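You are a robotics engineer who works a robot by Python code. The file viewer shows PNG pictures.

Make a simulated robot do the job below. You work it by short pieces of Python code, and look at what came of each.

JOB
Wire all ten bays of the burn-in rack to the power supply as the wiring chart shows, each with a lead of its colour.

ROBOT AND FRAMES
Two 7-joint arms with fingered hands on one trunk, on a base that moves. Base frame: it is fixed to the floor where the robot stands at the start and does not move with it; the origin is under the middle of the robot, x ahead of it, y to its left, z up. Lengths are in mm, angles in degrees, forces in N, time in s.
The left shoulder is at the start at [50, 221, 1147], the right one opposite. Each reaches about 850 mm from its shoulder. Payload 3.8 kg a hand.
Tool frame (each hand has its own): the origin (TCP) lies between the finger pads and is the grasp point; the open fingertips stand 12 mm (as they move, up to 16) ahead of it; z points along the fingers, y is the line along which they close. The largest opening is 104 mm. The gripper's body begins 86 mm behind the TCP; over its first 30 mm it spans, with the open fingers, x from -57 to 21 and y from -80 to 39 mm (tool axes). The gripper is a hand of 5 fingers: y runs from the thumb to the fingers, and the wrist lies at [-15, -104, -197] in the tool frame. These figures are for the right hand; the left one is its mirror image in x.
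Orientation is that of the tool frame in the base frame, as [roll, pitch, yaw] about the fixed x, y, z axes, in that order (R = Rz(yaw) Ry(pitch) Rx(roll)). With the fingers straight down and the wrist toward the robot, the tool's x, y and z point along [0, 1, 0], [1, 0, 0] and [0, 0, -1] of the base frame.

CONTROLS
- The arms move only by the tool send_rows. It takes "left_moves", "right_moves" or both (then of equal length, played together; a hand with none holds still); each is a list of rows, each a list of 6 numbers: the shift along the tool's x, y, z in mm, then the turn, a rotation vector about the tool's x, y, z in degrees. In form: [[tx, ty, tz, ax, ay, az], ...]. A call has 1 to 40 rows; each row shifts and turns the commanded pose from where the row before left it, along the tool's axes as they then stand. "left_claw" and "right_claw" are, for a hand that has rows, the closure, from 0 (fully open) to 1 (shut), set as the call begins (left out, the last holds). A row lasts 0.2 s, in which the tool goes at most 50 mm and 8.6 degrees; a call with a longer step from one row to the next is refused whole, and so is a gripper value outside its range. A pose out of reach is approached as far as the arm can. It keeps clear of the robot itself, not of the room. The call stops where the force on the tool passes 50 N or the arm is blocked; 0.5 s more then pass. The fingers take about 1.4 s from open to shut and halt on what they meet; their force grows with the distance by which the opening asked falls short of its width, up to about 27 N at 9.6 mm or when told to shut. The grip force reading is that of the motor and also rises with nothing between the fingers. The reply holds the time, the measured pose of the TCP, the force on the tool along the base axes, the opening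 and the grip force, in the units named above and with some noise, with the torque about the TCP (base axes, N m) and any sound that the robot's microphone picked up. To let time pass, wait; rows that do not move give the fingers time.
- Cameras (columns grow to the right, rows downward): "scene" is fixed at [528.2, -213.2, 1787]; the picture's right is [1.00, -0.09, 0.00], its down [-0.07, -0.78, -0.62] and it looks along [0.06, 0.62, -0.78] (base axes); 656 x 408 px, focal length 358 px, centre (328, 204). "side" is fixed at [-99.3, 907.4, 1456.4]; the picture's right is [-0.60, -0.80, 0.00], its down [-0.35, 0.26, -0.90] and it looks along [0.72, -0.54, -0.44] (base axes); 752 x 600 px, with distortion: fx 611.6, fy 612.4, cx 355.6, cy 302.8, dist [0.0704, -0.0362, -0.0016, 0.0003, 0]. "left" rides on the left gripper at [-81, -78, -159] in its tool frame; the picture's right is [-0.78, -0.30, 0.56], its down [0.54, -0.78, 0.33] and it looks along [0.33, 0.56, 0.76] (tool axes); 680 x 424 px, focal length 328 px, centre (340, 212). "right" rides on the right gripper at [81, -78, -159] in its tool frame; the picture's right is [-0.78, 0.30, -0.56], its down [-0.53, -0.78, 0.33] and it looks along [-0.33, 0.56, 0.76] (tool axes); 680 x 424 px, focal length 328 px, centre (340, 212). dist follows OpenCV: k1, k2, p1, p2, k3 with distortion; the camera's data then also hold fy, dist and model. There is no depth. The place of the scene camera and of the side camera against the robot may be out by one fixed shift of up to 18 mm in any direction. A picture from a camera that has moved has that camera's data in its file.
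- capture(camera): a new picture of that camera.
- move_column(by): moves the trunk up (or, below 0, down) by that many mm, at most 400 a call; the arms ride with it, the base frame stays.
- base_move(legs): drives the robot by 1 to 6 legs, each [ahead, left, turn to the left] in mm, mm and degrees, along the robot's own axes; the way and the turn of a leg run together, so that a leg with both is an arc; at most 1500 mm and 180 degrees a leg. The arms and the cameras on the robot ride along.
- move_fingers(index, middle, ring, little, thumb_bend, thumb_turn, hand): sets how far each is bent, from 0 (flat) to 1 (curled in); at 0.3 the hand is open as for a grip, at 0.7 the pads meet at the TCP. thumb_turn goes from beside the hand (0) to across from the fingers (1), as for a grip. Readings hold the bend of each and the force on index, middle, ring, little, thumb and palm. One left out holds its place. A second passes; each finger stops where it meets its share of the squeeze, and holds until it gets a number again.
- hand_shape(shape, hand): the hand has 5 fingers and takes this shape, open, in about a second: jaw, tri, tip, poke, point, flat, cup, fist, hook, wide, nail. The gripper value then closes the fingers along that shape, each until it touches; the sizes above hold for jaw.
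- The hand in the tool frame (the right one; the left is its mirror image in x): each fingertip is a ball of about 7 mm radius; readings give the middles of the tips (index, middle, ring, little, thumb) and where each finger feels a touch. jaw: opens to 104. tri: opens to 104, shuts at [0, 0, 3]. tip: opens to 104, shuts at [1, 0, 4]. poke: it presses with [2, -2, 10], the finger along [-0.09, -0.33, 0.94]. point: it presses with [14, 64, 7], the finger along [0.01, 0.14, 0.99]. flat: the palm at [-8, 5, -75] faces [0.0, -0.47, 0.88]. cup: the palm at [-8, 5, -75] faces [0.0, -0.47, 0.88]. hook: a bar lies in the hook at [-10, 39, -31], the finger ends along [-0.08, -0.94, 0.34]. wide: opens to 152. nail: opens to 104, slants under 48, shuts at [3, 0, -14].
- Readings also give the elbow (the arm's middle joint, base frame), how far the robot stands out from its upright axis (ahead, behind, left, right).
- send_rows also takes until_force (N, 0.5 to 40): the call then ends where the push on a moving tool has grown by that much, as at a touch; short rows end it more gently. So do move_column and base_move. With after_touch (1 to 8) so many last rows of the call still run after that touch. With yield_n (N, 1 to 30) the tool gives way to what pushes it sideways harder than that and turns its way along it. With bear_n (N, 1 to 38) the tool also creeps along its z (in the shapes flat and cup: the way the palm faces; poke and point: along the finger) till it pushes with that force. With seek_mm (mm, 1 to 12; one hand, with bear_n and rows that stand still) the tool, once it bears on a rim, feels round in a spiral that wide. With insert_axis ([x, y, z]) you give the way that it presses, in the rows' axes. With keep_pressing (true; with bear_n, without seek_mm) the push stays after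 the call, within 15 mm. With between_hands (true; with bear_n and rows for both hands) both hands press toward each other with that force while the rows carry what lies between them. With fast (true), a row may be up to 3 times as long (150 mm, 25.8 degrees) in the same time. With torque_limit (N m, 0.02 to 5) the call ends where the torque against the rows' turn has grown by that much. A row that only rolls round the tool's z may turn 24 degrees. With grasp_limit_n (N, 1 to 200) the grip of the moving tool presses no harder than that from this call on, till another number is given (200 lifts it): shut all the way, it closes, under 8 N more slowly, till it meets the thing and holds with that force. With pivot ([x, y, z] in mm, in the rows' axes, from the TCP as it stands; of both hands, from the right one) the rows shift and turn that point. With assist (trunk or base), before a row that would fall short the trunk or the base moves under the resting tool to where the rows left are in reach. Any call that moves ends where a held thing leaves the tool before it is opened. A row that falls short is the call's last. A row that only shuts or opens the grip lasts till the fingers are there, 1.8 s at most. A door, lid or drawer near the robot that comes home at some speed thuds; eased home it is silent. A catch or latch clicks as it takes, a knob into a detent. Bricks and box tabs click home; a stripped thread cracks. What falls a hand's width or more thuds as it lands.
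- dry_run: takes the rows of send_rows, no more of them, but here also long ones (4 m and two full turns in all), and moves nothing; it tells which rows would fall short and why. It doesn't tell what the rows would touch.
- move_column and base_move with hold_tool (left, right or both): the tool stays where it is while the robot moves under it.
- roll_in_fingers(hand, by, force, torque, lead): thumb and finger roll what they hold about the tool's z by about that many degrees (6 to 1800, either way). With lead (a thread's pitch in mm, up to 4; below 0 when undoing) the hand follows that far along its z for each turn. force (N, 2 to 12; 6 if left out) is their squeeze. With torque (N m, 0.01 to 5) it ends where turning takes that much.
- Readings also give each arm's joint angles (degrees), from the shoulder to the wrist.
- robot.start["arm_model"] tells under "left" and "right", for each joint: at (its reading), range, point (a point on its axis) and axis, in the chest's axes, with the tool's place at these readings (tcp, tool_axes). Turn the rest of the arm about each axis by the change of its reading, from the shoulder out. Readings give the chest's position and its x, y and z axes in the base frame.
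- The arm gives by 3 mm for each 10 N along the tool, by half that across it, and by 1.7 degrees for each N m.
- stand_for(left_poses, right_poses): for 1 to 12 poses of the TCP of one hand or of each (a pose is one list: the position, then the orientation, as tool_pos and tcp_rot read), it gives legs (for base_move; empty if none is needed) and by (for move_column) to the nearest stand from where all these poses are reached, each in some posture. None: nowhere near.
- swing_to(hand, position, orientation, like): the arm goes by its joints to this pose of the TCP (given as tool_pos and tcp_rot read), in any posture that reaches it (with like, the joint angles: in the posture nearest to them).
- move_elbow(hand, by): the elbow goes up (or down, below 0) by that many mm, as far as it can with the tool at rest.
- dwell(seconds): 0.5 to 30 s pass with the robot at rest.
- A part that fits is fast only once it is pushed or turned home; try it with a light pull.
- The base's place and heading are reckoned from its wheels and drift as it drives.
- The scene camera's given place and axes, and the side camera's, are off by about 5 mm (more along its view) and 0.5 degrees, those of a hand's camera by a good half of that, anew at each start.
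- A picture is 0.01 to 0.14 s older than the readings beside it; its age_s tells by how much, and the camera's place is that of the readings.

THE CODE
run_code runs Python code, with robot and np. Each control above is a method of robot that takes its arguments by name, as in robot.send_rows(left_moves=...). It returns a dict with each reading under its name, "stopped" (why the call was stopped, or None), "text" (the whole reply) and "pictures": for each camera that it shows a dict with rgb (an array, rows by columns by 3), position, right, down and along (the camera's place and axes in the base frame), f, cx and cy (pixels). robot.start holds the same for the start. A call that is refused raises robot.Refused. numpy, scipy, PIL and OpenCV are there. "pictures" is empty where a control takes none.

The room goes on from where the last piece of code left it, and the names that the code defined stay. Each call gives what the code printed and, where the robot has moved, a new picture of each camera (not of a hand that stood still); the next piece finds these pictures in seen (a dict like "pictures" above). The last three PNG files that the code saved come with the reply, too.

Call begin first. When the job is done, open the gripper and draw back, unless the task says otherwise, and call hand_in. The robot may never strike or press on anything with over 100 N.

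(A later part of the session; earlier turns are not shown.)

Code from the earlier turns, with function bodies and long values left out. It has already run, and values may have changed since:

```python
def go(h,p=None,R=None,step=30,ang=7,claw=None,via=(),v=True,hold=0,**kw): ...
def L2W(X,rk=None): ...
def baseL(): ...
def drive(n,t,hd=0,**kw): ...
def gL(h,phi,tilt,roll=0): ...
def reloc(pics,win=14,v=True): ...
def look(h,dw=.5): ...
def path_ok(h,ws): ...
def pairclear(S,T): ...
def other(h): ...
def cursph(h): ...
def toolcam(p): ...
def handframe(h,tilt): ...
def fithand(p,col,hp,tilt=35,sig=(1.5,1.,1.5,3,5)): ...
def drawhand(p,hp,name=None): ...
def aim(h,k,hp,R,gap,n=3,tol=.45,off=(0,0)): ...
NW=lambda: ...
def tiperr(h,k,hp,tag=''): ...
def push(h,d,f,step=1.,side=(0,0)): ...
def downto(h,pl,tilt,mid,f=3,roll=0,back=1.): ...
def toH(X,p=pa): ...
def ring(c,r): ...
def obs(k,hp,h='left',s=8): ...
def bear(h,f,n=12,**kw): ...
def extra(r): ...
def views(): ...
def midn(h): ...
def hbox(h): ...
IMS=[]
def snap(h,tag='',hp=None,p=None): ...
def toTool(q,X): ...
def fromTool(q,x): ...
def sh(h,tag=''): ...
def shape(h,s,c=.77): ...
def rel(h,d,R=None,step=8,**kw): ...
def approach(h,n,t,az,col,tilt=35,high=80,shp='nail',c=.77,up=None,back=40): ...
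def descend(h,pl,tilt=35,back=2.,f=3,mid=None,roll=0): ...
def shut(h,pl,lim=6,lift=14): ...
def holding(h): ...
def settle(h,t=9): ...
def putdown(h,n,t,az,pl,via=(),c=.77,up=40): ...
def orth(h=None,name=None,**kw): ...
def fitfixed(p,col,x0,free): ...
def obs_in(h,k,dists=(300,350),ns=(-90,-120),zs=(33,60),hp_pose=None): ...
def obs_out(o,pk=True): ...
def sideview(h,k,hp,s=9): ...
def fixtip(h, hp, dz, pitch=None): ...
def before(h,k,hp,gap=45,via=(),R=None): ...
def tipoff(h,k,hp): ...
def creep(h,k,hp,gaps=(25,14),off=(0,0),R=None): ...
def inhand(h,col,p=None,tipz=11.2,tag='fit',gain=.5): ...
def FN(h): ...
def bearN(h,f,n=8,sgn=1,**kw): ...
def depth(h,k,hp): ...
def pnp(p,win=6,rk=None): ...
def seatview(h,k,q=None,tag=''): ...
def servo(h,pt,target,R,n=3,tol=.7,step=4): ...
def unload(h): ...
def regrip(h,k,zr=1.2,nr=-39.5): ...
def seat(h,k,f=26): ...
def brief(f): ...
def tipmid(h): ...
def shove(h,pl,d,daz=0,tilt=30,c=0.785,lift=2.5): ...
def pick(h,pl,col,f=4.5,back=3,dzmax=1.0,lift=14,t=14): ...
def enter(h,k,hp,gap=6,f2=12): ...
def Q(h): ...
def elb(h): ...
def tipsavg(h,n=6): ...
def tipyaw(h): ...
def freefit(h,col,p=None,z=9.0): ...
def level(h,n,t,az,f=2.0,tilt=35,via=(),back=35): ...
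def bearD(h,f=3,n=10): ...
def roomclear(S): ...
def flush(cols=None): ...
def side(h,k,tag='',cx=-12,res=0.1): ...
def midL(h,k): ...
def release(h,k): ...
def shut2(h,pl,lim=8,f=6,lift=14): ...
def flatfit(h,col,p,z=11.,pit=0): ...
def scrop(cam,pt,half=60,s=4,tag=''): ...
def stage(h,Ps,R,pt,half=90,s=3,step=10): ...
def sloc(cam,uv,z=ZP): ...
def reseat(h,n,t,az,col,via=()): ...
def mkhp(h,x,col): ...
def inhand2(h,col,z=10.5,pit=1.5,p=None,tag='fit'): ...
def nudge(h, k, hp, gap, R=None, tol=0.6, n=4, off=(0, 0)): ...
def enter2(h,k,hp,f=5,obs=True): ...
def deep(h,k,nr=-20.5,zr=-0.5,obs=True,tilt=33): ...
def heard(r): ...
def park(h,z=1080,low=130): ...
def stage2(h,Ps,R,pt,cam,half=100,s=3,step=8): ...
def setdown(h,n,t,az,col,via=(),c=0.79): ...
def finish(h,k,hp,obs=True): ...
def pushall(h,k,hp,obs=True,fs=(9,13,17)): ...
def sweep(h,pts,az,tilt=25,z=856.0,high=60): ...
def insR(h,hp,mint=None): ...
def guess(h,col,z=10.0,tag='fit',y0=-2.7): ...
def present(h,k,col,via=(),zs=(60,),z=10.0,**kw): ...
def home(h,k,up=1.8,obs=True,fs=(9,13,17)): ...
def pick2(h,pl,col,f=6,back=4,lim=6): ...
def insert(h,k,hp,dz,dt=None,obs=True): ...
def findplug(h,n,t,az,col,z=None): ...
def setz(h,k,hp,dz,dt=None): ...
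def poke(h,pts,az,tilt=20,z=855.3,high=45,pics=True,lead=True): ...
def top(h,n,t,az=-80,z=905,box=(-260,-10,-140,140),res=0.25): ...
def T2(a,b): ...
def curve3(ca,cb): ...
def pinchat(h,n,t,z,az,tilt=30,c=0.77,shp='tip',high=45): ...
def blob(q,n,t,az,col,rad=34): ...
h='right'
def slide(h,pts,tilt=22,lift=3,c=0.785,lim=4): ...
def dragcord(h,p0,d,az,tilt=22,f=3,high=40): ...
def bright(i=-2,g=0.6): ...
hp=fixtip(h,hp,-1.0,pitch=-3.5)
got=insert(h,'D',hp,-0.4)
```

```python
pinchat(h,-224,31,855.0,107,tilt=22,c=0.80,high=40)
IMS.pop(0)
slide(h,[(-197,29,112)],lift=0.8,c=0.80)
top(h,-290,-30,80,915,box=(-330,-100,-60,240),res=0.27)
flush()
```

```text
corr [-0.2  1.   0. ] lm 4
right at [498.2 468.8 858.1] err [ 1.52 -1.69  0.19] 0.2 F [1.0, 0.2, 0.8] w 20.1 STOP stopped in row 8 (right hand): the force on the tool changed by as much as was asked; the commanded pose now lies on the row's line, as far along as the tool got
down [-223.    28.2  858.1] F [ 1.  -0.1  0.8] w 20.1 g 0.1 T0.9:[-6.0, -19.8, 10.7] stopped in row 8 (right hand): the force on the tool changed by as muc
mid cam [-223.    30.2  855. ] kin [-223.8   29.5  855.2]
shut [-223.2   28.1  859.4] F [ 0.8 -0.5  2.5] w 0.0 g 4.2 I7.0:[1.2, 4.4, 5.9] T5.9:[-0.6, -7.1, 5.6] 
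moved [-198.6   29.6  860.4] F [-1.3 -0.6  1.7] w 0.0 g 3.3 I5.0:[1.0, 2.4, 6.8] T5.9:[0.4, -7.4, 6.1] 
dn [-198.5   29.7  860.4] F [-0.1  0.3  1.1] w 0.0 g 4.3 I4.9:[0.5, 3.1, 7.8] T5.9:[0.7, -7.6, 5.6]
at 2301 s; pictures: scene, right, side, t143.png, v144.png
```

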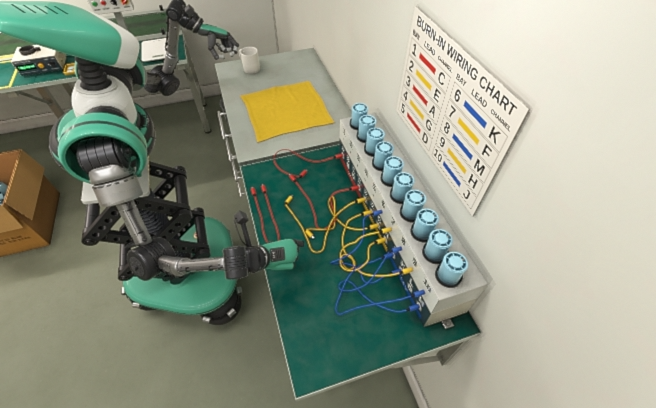

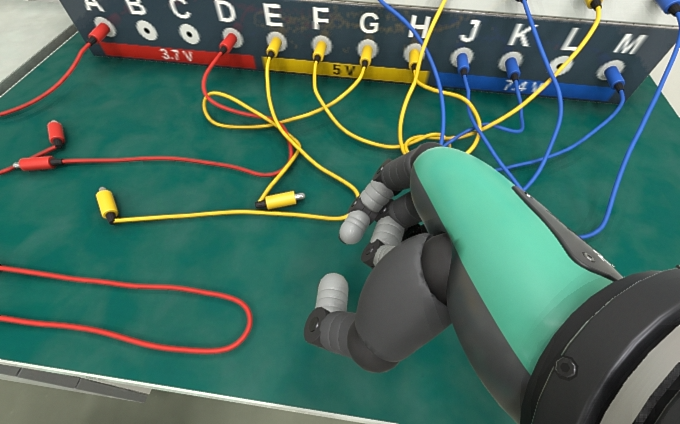

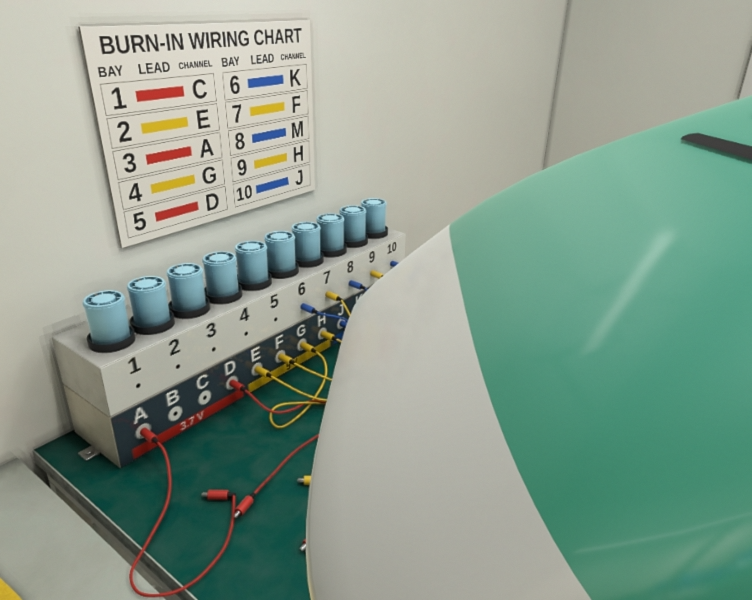

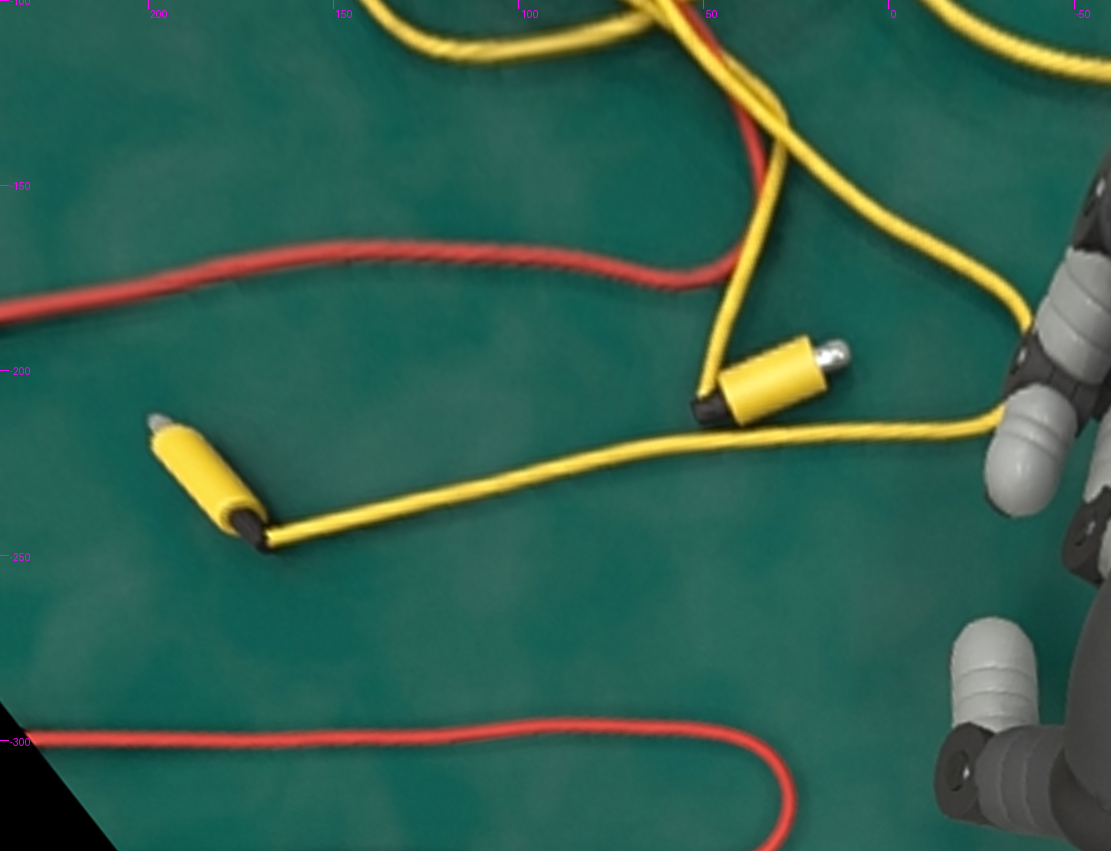

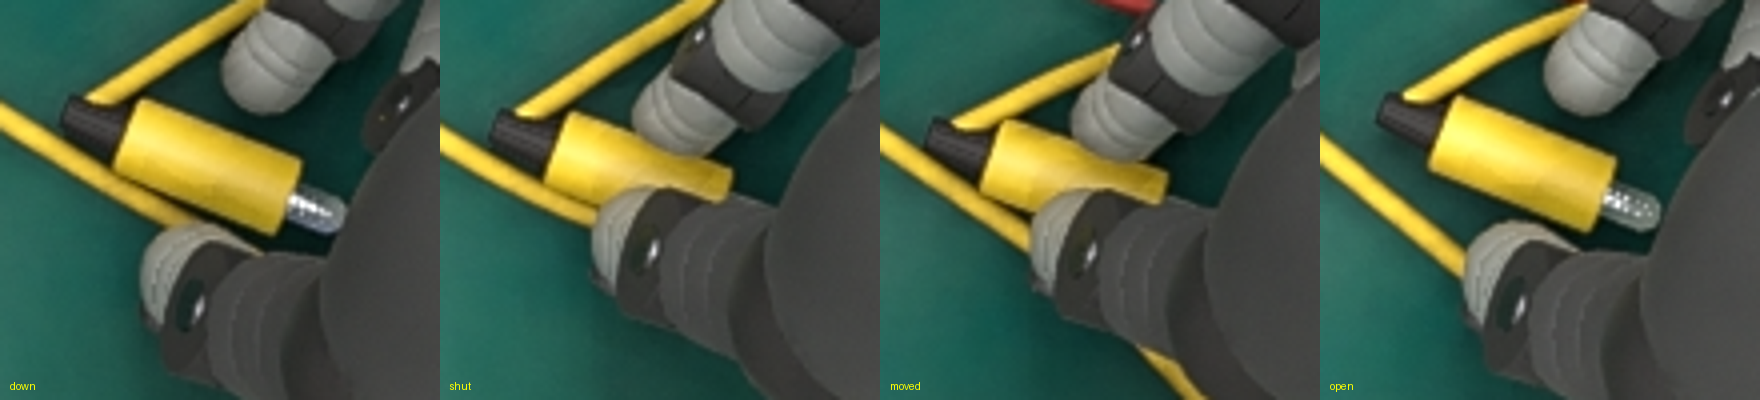

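```python
pinchat(h,-228,186,854.3,42,tilt=22,c=0.80,high=40)
IMS.clear()
slide(h,[(-245,192,65),(-256,192,82)],lift=0.8,c=0.80)
top(h,-290,-30,80,915,box=(-330,-100,-60,240),res=0.27)
flush()
```

```text
corr [0.6 0.8 0. ] lm 0
down [-229.4  184.6  857.4] F [ 0.1 -0.  -0.2] w 20.5 g 0.1  
mid cam [-227.2  186.4  853.1] kin [-228.8  186.4  854.3]
shut [-229.5  184.6  857.8] F [ 0.1 -0.3  1.4] w 6.5 g 4.4 I3.8:[-0.1, 2.9, 6.3] T3.7:[-1.4, -8.2, 4.6] 
moved [-256.3  191.6  858.1] F [0.6 1.1 2.2] w 3.9 g 3.8 I4.1:[0.6, 4.1, 5.3] T3.1:[-0.7, -6.7, 6.0] 
dn [-256.3  191.7  858.1] F [ 1.1 -0.7  2.3] w 3.8 g 3.6 I4.2:[1.3, 3.2, 5.4] T3.2:[-1.2, -6.9, 5.9]
at 2328 s; pictures: scene, side, t145.png, v146.png
```

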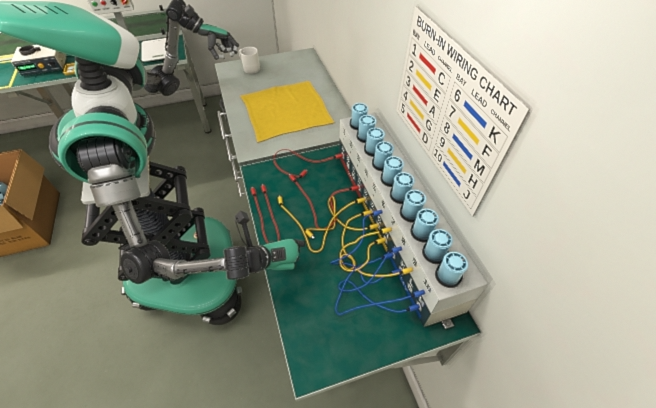

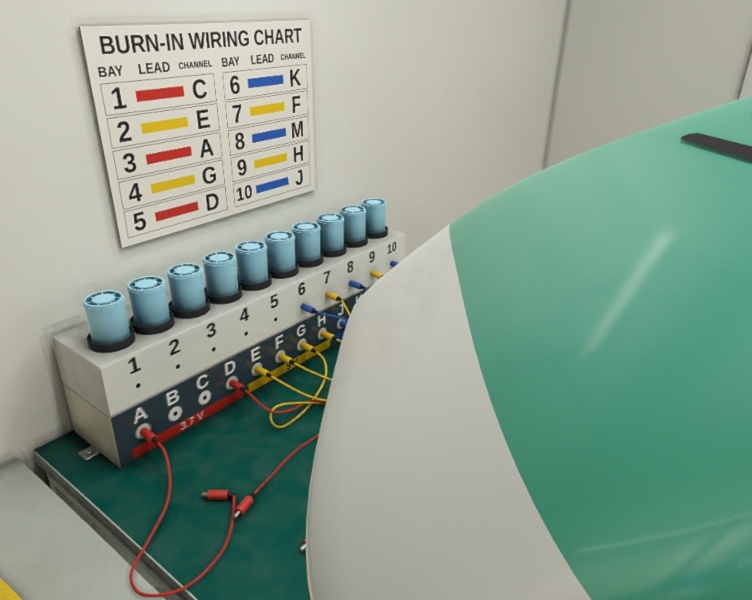

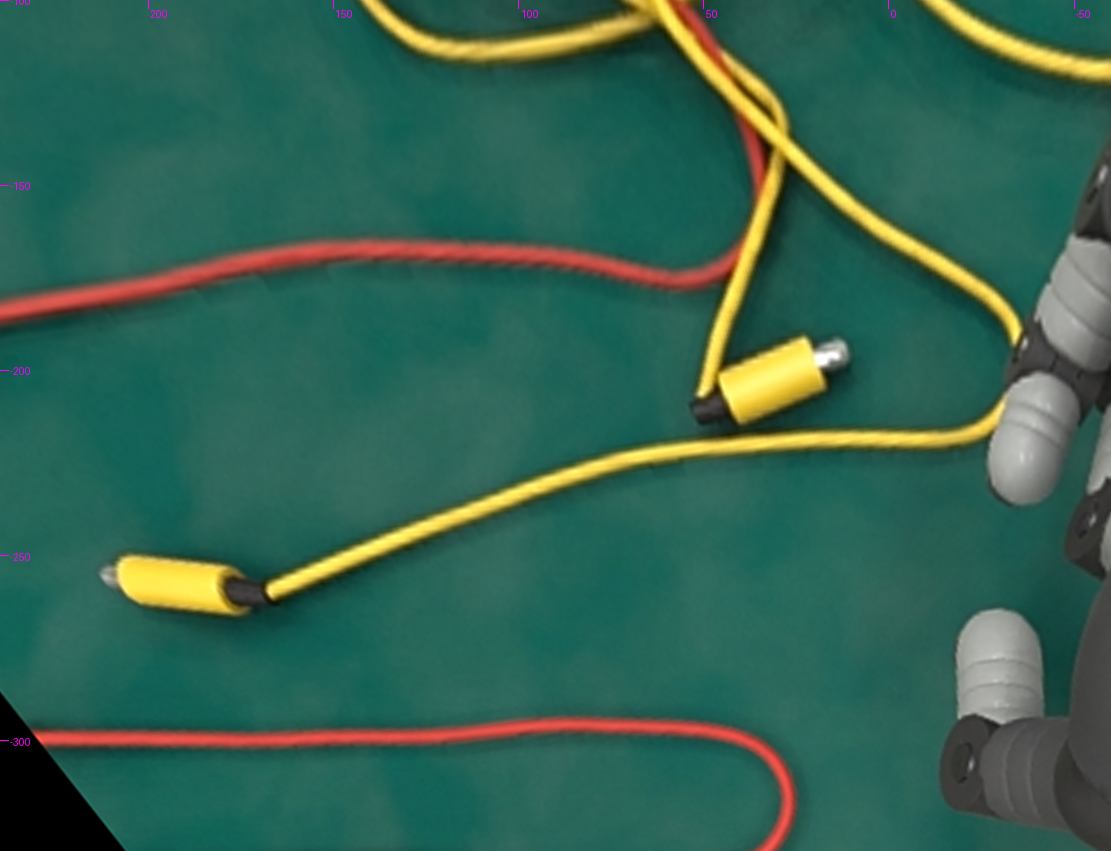

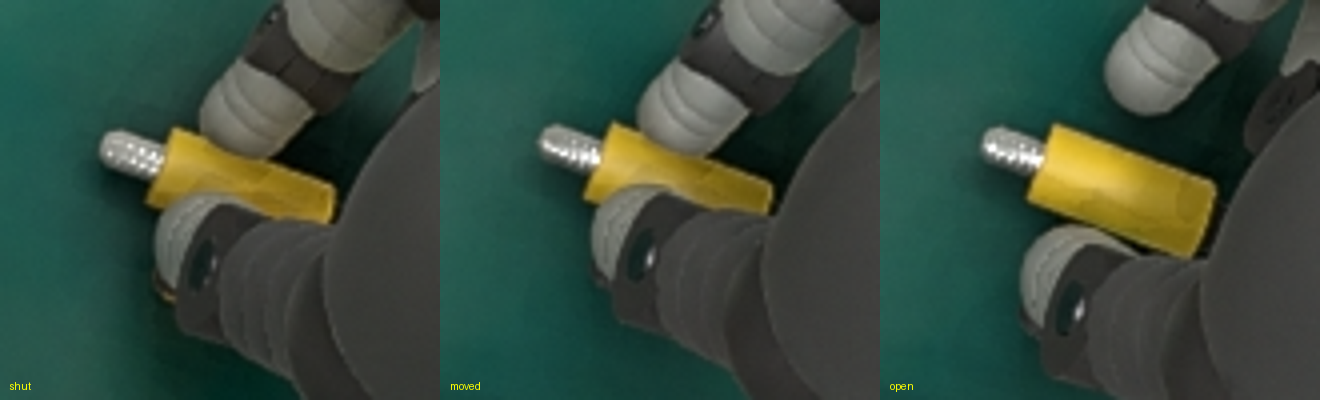

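```python
dragcord(h,(-225,71),(-46,-8),102,high=40)
IMS.clear()
top(h,-290,-30,80,915,box=(-330,-100,-60,240),res=0.27)
flush()
```

```text
on [-222.6   70.2  858.3] F [-0.5 -0.2  1.5] w 0.0 g 4.0  
drag [-269.8   60.4  857.9] F [1.9 1.1 4. ] w 0.0 g 3.6
at 2352 s; pictures: scene, side, t147.png
```

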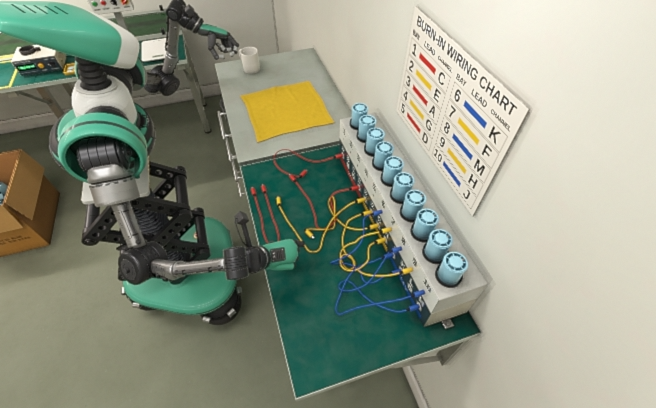

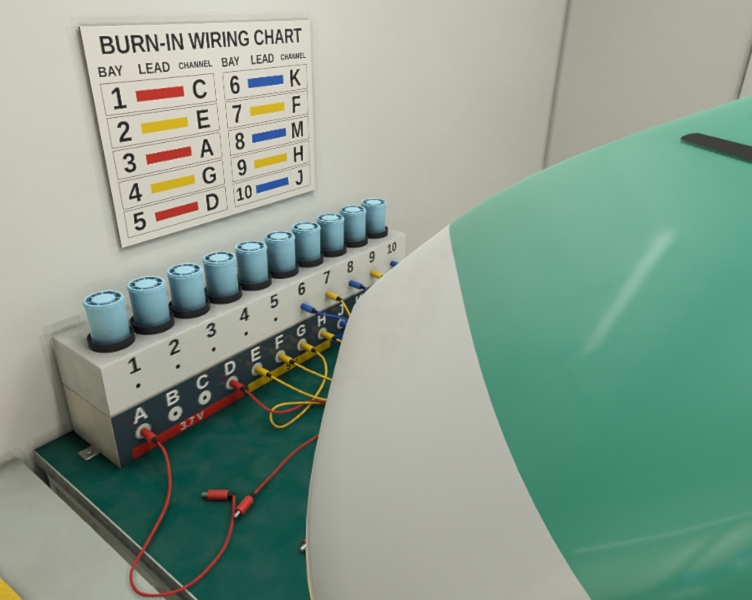

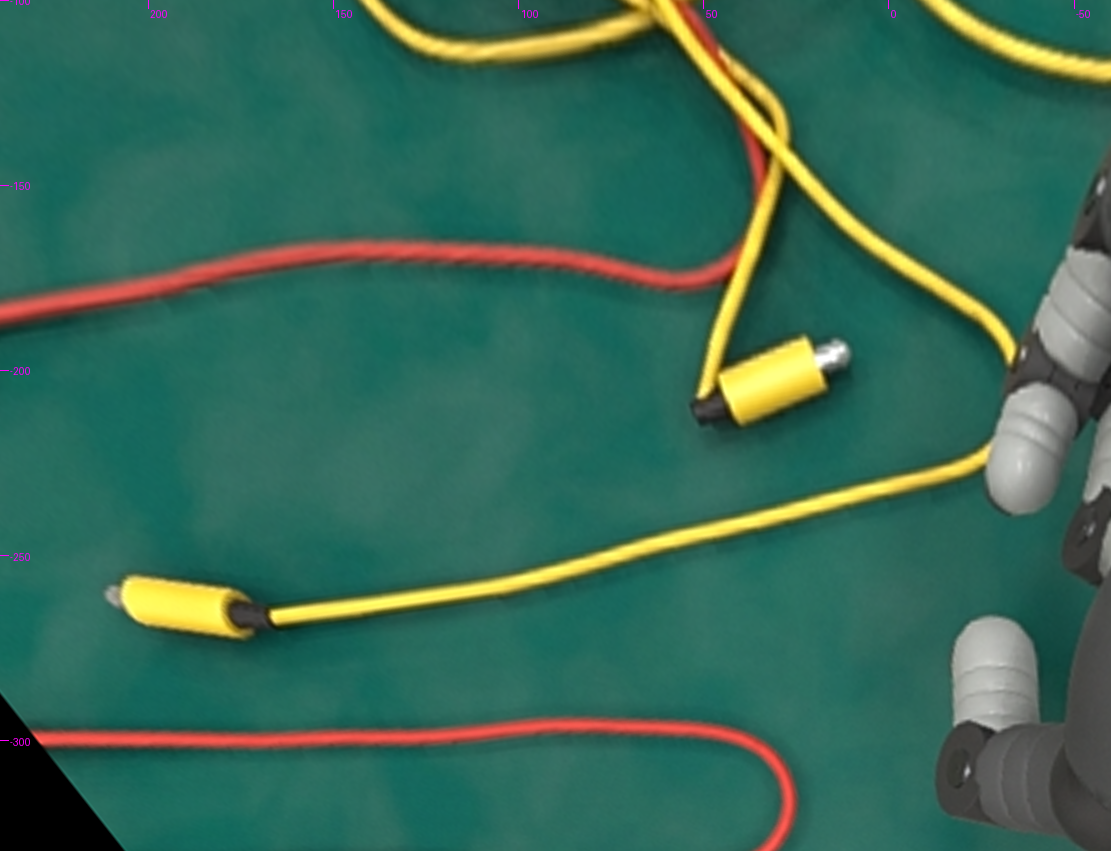

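```python
pinchat(h,-200.7,25.5,854.3,113,tilt=22,c=0.80,high=40)
IMS.clear()
slide(h,[(-209,23.5,85)],lift=0.8,c=0.80)
IMS.clear()
top(h,-290,-30,80,915,box=(-330,-100,-60,240),res=0.27)
flush()
```

```text
corr [1.1 1.2 0. ] lm 0
down [-200.3   23.9  857.6] F [-0.1 -0.8  1. ] w 21.5 g 0.1 T1.6:[-6.5, -19.9, 10.7] 
mid cam [-200.4   27.3  853.3] kin [-201.    24.7  854.5]
shut [-200.5   24.   857.6] F [-0.4 -0.8  4.8] w 7.4 g 4.2 I3.8:[-0.6, 6.0, 4.9] T5.6:[-1.1, -8.6, 7.0] 
moved [-208.5   22.5  859.1] F [ 1.1 -0.3 -0.1] w 5.5 g 3.3 I3.0:[0.2, 6.2, 5.0] T2.6:[-0.2, -5.3, 4.9] 
dn [-208.4   22.3  858.6] F [ 0.1 -0.6  3.7] w 5.9 g 3.2 I3.5:[-0.4, 5.6, 4.8] T3.3:[0.1, -5.2, 4.8]
at 2378 s; pictures: scene, side, t148.png
```

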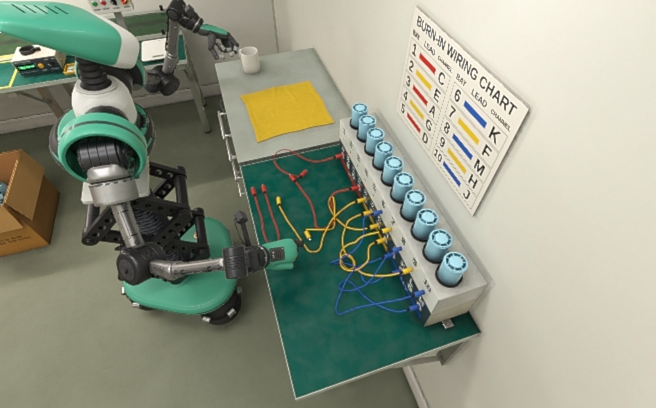

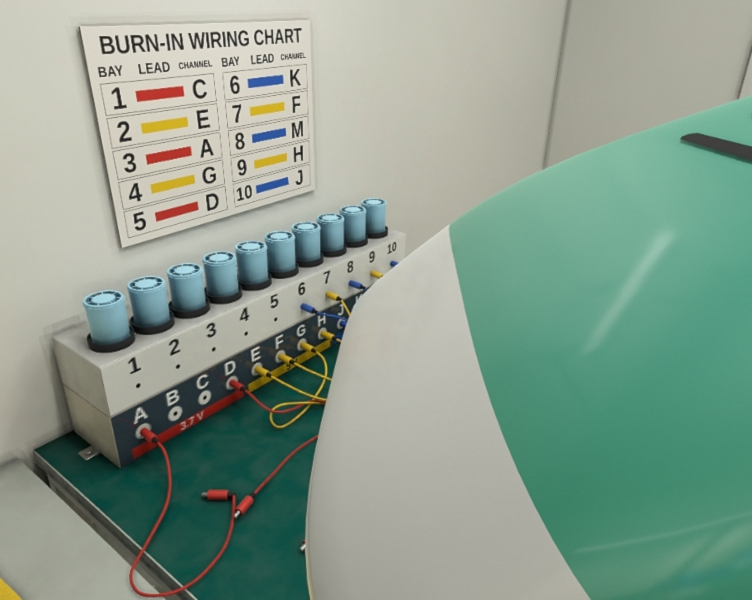

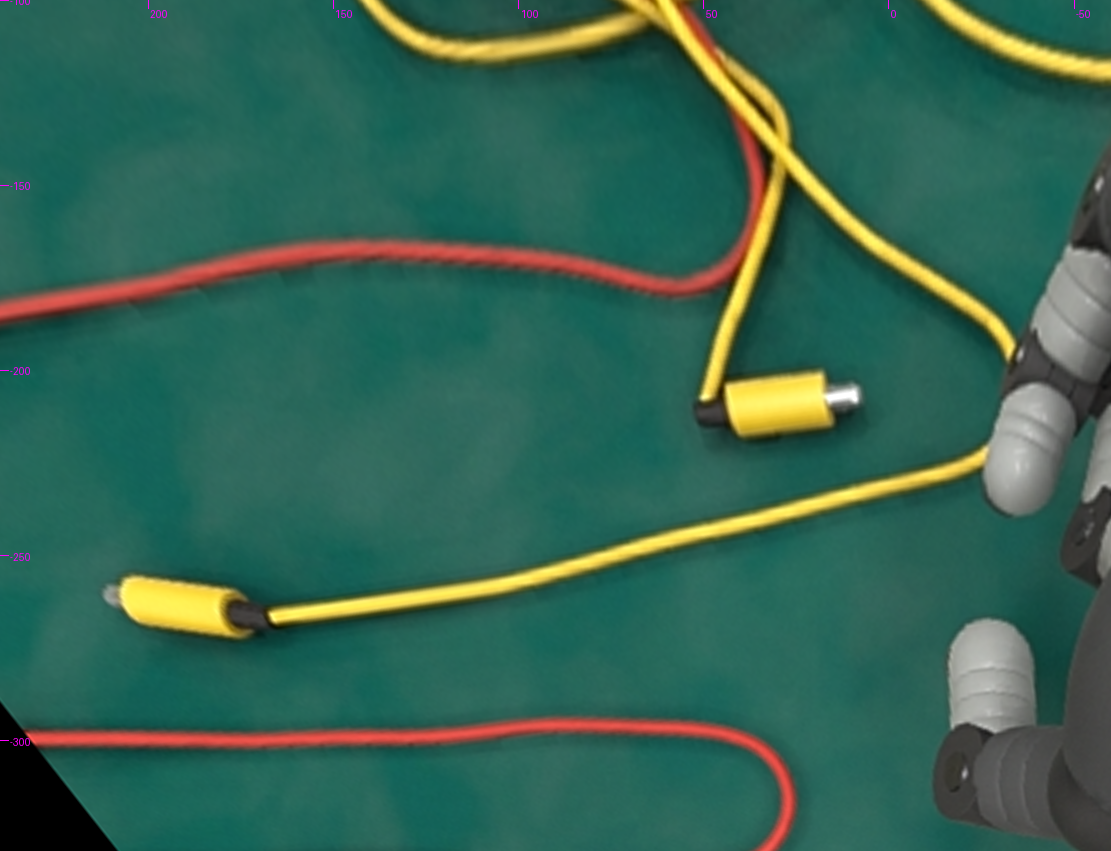

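```python
rel(h,[-20,0,90],step=25)
park('right')
drive(-738,-260)
h='left'
shape(h,'nail',0.8)
go(h,L2W([-270,110,1010]),gL(h,-70,35),step=25,v=False); print(Q(h))
reloc([look('left')],win=24); reloc([look('left'),look('right')])
print(baseL())
pl=approach(h,-209,29,-84,'y',high=40)
flush()
```

```text
park right None [-1.6, 75.6, 35.7, 135.1, 81.0, -74.8, 64.5]
 q [  30.   44.   18.  135.   64. -105.   55.] [-573.   25.  963.]
base [-743.48 -258.27    0.77] None
[ 16.  40.  29. 119.  62. -90.  37.]
reloc [26] moved [-8.99  5.38  0.94] res 0.03
reloc [26, 9] moved [0.28 0.62 0.05] res 0.03
[-741.85 -253.45   -0.23]
q [ 14.  34.  16. 104.  63. -75.  15.] elbow [-639.  136.  906.]
blob [   0.6 -209.4   28.6  -82.3  344.5]
plug [-209.5   29.   853. ] az -83.3 lm 8 rep [ 0.8 -0.2 -1.4] rms 0.068
at 2394 s; pictures: scene, right, left, side, v149.png
```

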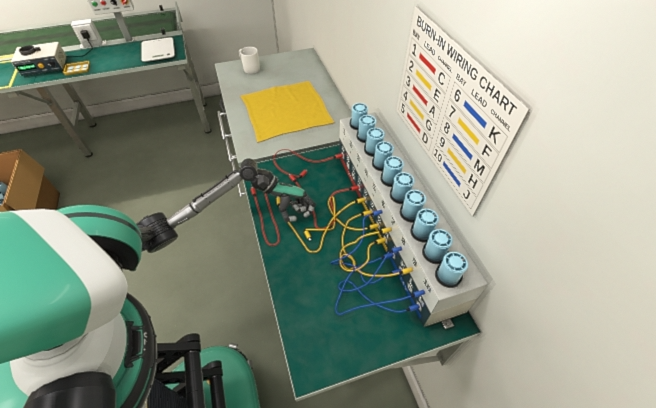

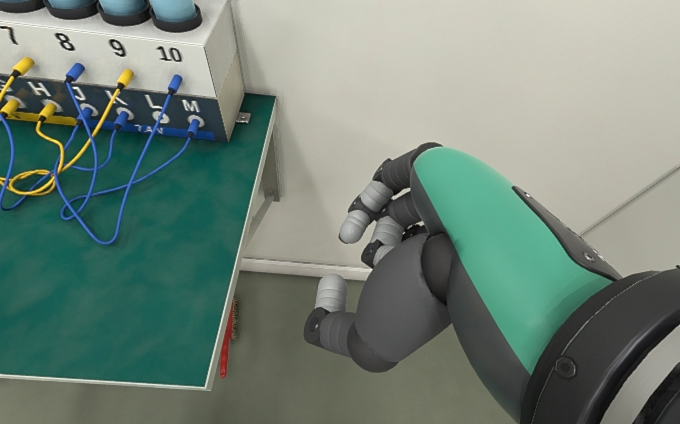

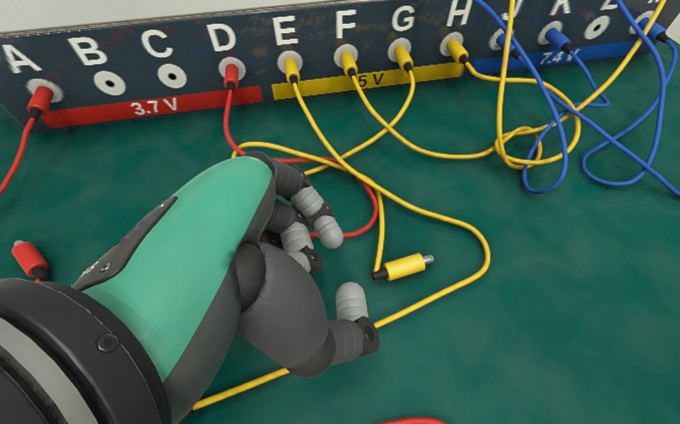

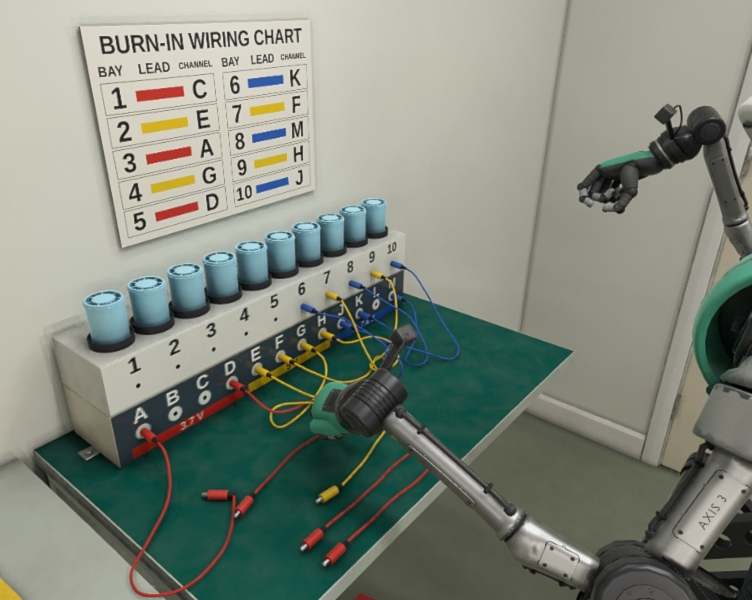

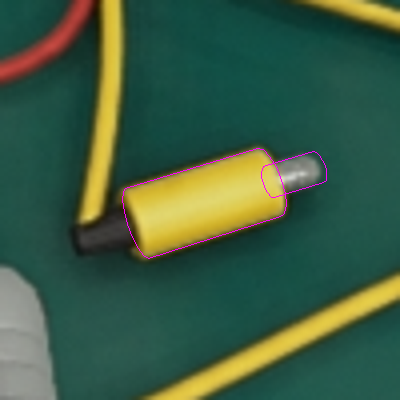

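```python
hp=pick2(h,pl,'y',back=3.5)
flush()
```

```text
down [-206.4   23.9  839.6] F [0.5 1.5 6. ] w 23.5 g 0.1 R2.8:[35.1, 24.3, -29.1] L1.3:[40.2, 5.7, -42.8] 
plug from pinch (along,left,up) [ 0.6 -0.8 -1.4] lm 0 dz -1.1
shut [-206.5   23.6  839.8] F [-2.  -0.1  4.1] w 6.5 g 6.1 I5.3:[-5.8, 5.0, -8.3] T6.7:[-1.2, -8.6, -15.2] 
lift [-206.5   25.5  852.4] F [-0.3  0.1 -0.1] w 6.0 g 3.0 I3.3:[-4.3, 4.7, -11.1] T3.5:[-0.9, -7.2, -14.7] 
   flat yaw 3.1 -> pitch 13.1 w 6.0
inhand [-5.4 -2.1 10.  -4.4 13.1] tip [15.4 -3.7 14.9] 0.196
at 2405 s; pictures: scene, left, side, v150.png
```

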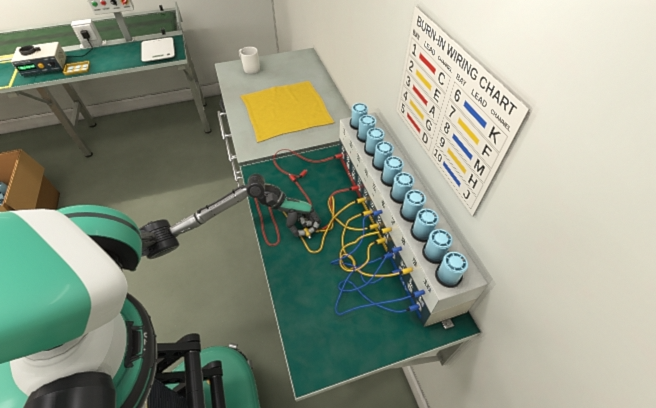

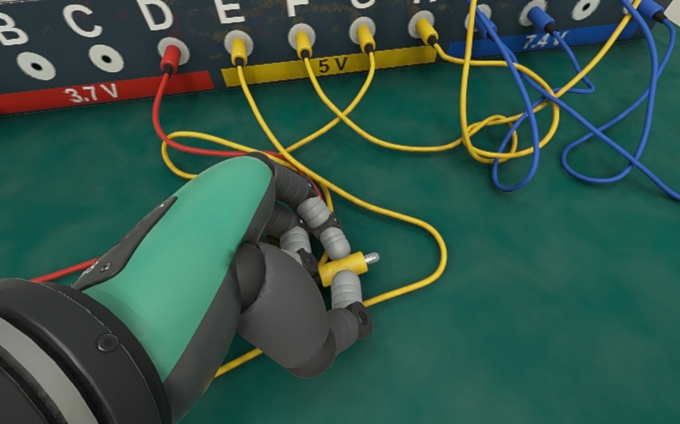

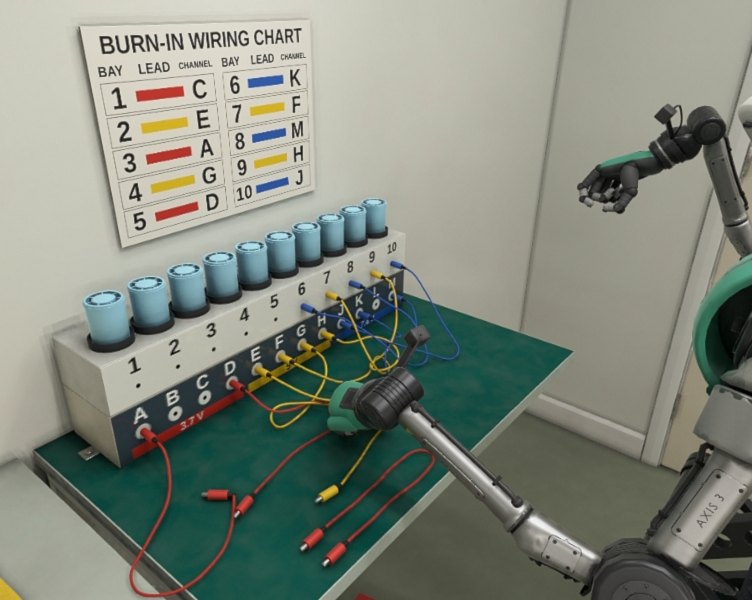

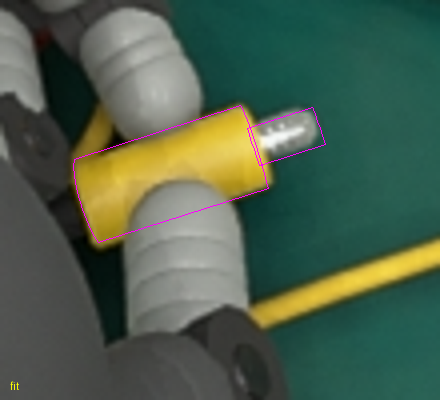

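```python
ws=[(L2W([-205,45,872]),gL(h,-78,34)),(L2W([-195,85,905]),gL(h,-50,32)),(L2W([-160,100,945]),gL(h,-18,28))]
if path_ok(h,ws): go(h,*ws[-1],via=ws[:-1],step=8,ang=4,v=False)
sh(h,'up'); hp=guess(h,'y'); scrop('side',[-140,100,880],100,3,'up'); scrop('scene',[-140,100,880],60,5,'up')
flush()
```

```text
up [-159.6  100.1  944.7] F [ 0.5 -0.2 -0.3] w 6.2 g 3.1 I3.0:[-3.8, 4.1, -11.9] T3.1:[-1.1, -6.8, -14.1] 
   flat yaw 4.4 -> pitch 15.3 w 6.2
inhand [-5.3 -2.4 10.  -3.7 15.3] tip [15.3 -3.8 15.7] 0.131
at 2410 s; pictures: scene, left, side, v151.png
```

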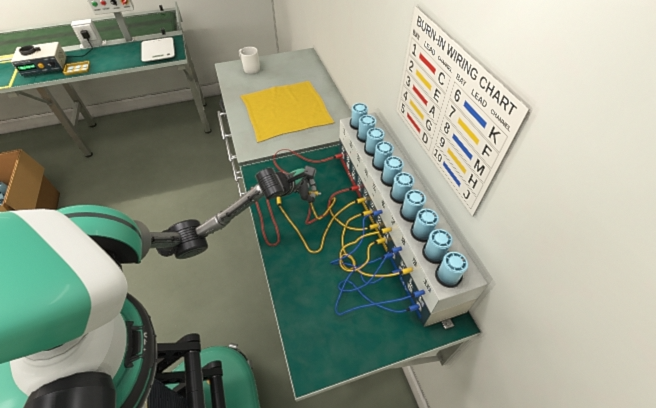

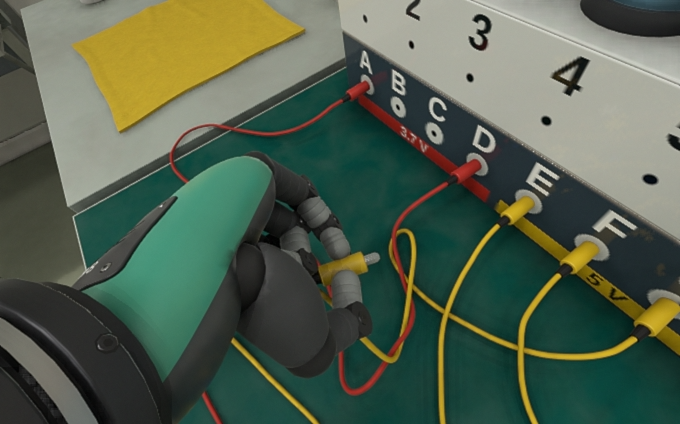

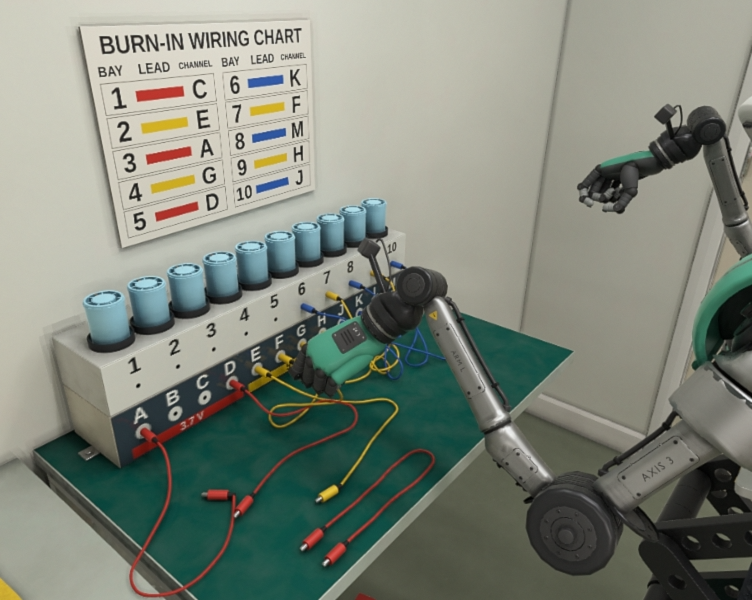

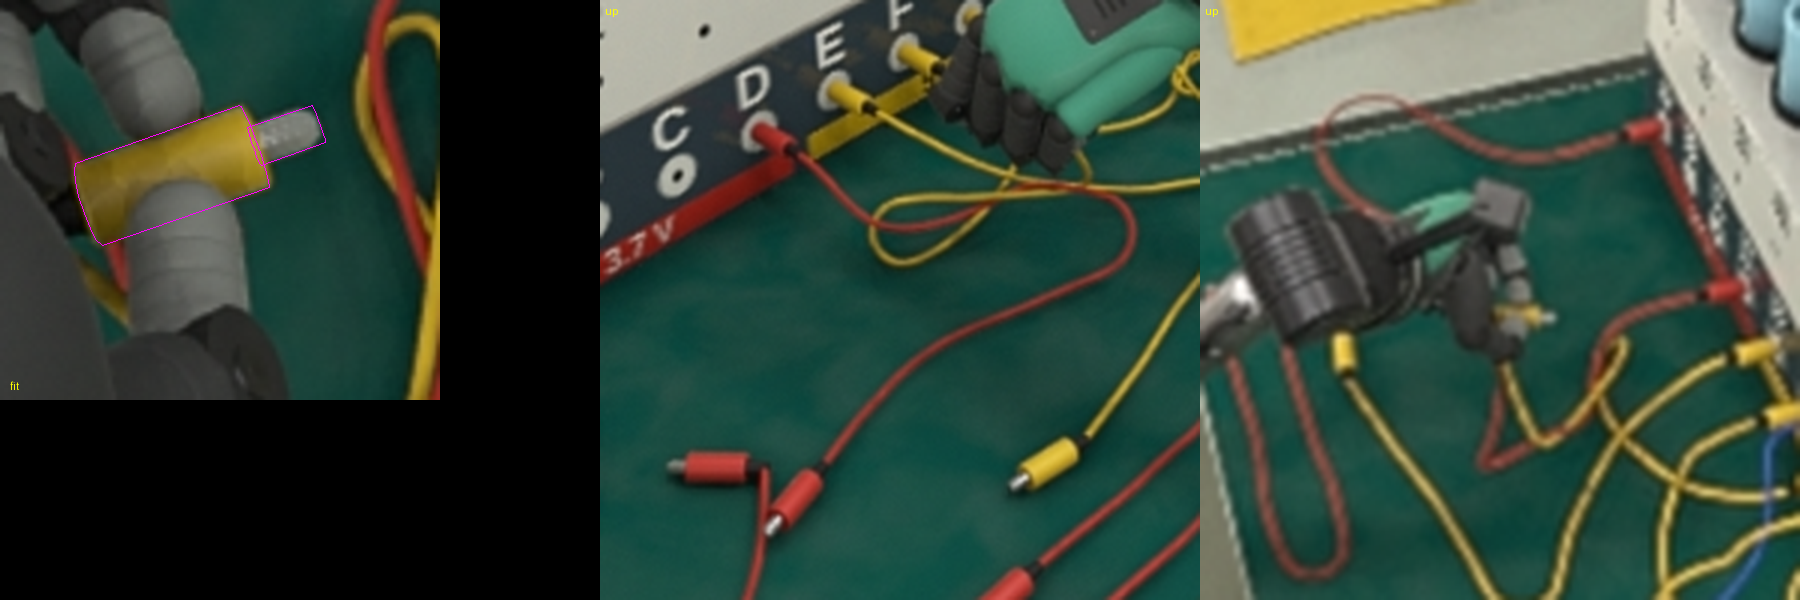

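```python
hp=present(h,'4','y',via=[(L2W([-110,98,955]),gL(h,0,24))])
flush()
```

```text
flat yaw 4.4 -> pitch 15.3 w 6.2
inhand [-5.3 -2.5 10.  -3.6 15.3] tip [15.4 -3.8 15.7] 0.125
before [-64.7  98.8 951.4] F [0.9 1.  0. ] w 6.2 g 2.9 I3.0:[-4.2, 4.3, -11.8] T3.0:[-1.2, -7.3, -13.9] 
q [  63.   13.  -14.   67.  -20. -104.   94.] elbow [-437.   25. 1000.]
   flat yaw 4.3 -> pitch 15.1 w 6.2
inhand [-5.1 -2.6 10.  -3.7 15.1] tip [15.6 -3.9 15.6] 0.128
  gap 32 tip [-31.7  -0.7   0.1] lm 0
  gap 22 tip [-22.5   2.3  -0. ] lm 0
 at [-5.  -0.6 -0. ] [ 73.  10. -15.  48. -21. -96.  96.] clear 7.0
view [ -90. -253. 1023.] [ 88.   9. -80.  58. -56.  59. -23.] m 32 cl 64
own lm 0 obs lm 7 tip [-5.9 -1.4  0.2] axis [1.   0.01 0.01]
at 2428 s; pictures: scene, right, left, side, v152.png
```

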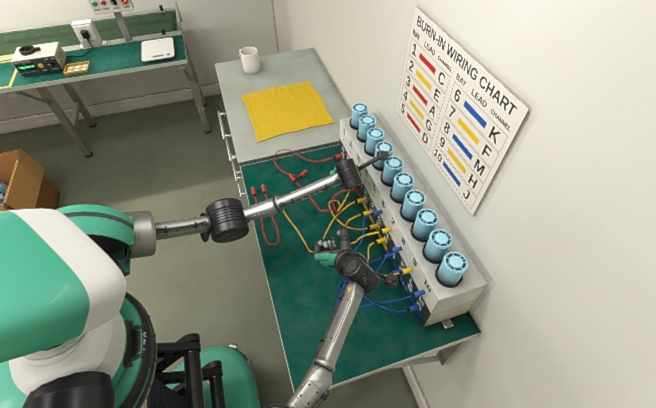

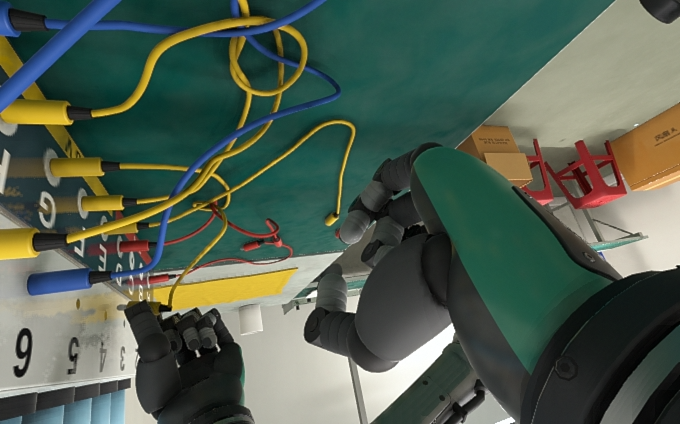

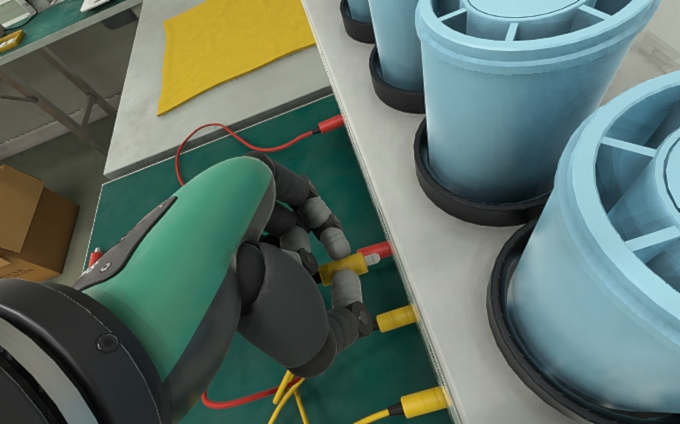

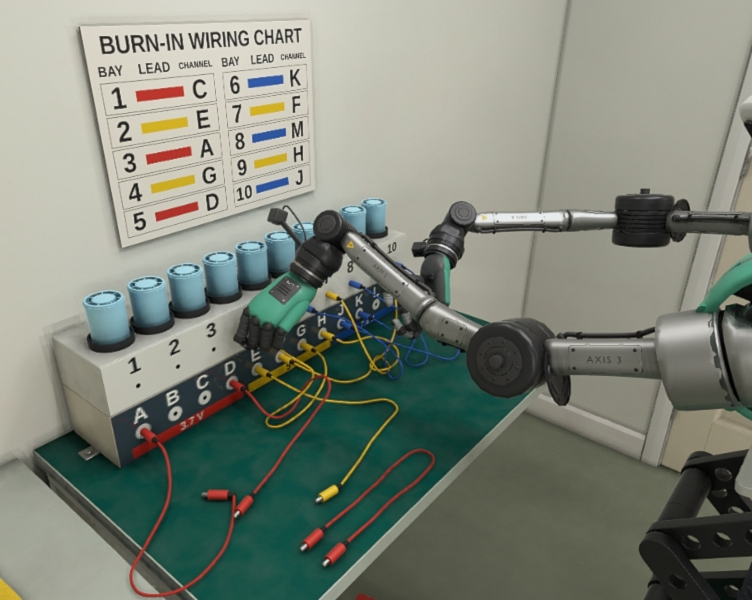

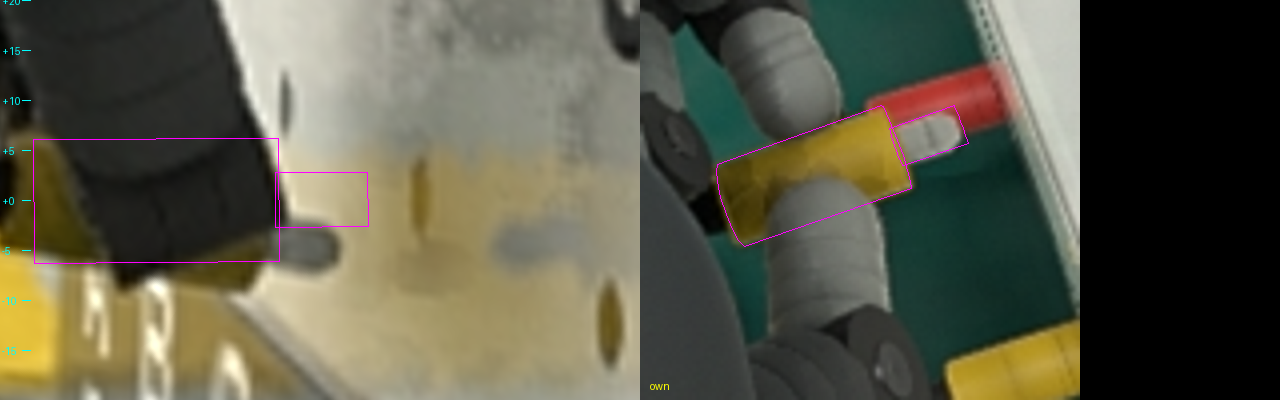

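```python
brief(creep)
hp=fixtip(h,hp,-4.3,pitch=-10)
rel(h,[-12,0,0],step=4)
R=insR(h,hp)
nudge(h,'4',hp,28,R=R,n=1)
creep(h,'4',hp,gaps=(26,20),R=R)
print(nudge(h,'4',hp,8),Q(h))
sideview(h,'4',hp); flush()
```

```text
## creep (h, k, hp, gaps=(25, 14), off=(0, 0), R=None)
tipoff h, k hp (3) unpack_seq ->e, q; gaps get_iter for_iter ->g; rel h A g unary_nega off 0 [] off 1 [] B3 (1) e - R 4 1 ('R', 'step', 'hold') (5) ->r; tipoff h, k hp (3) unpack_seq ->e, q; print '  gap' g 'tip' e .round 1 (1) 'lm' q 'n' [] (6) ; r 'stopped' [] to_bool ?TRUE jump_backw ; e return_val end_for ; e return_val
tip now [16.8 -1.8 11. ] [1.04 5.12]
  gap 26 tip [-26.6  -0.8  -0.1] lm 16
  gap 20 tip [-20.2   1.   -0.5] lm 12
[-8.06 -0.15 -0.41] [ 63.  12. -13.  64. -20. -92.  96.]
own lm 5 obs lm 11 tip [-8.4  0.1  0.5] axis [ 1.    0.01 -0.03]
at 2437 s; pictures: scene, left, side, v153.png
```

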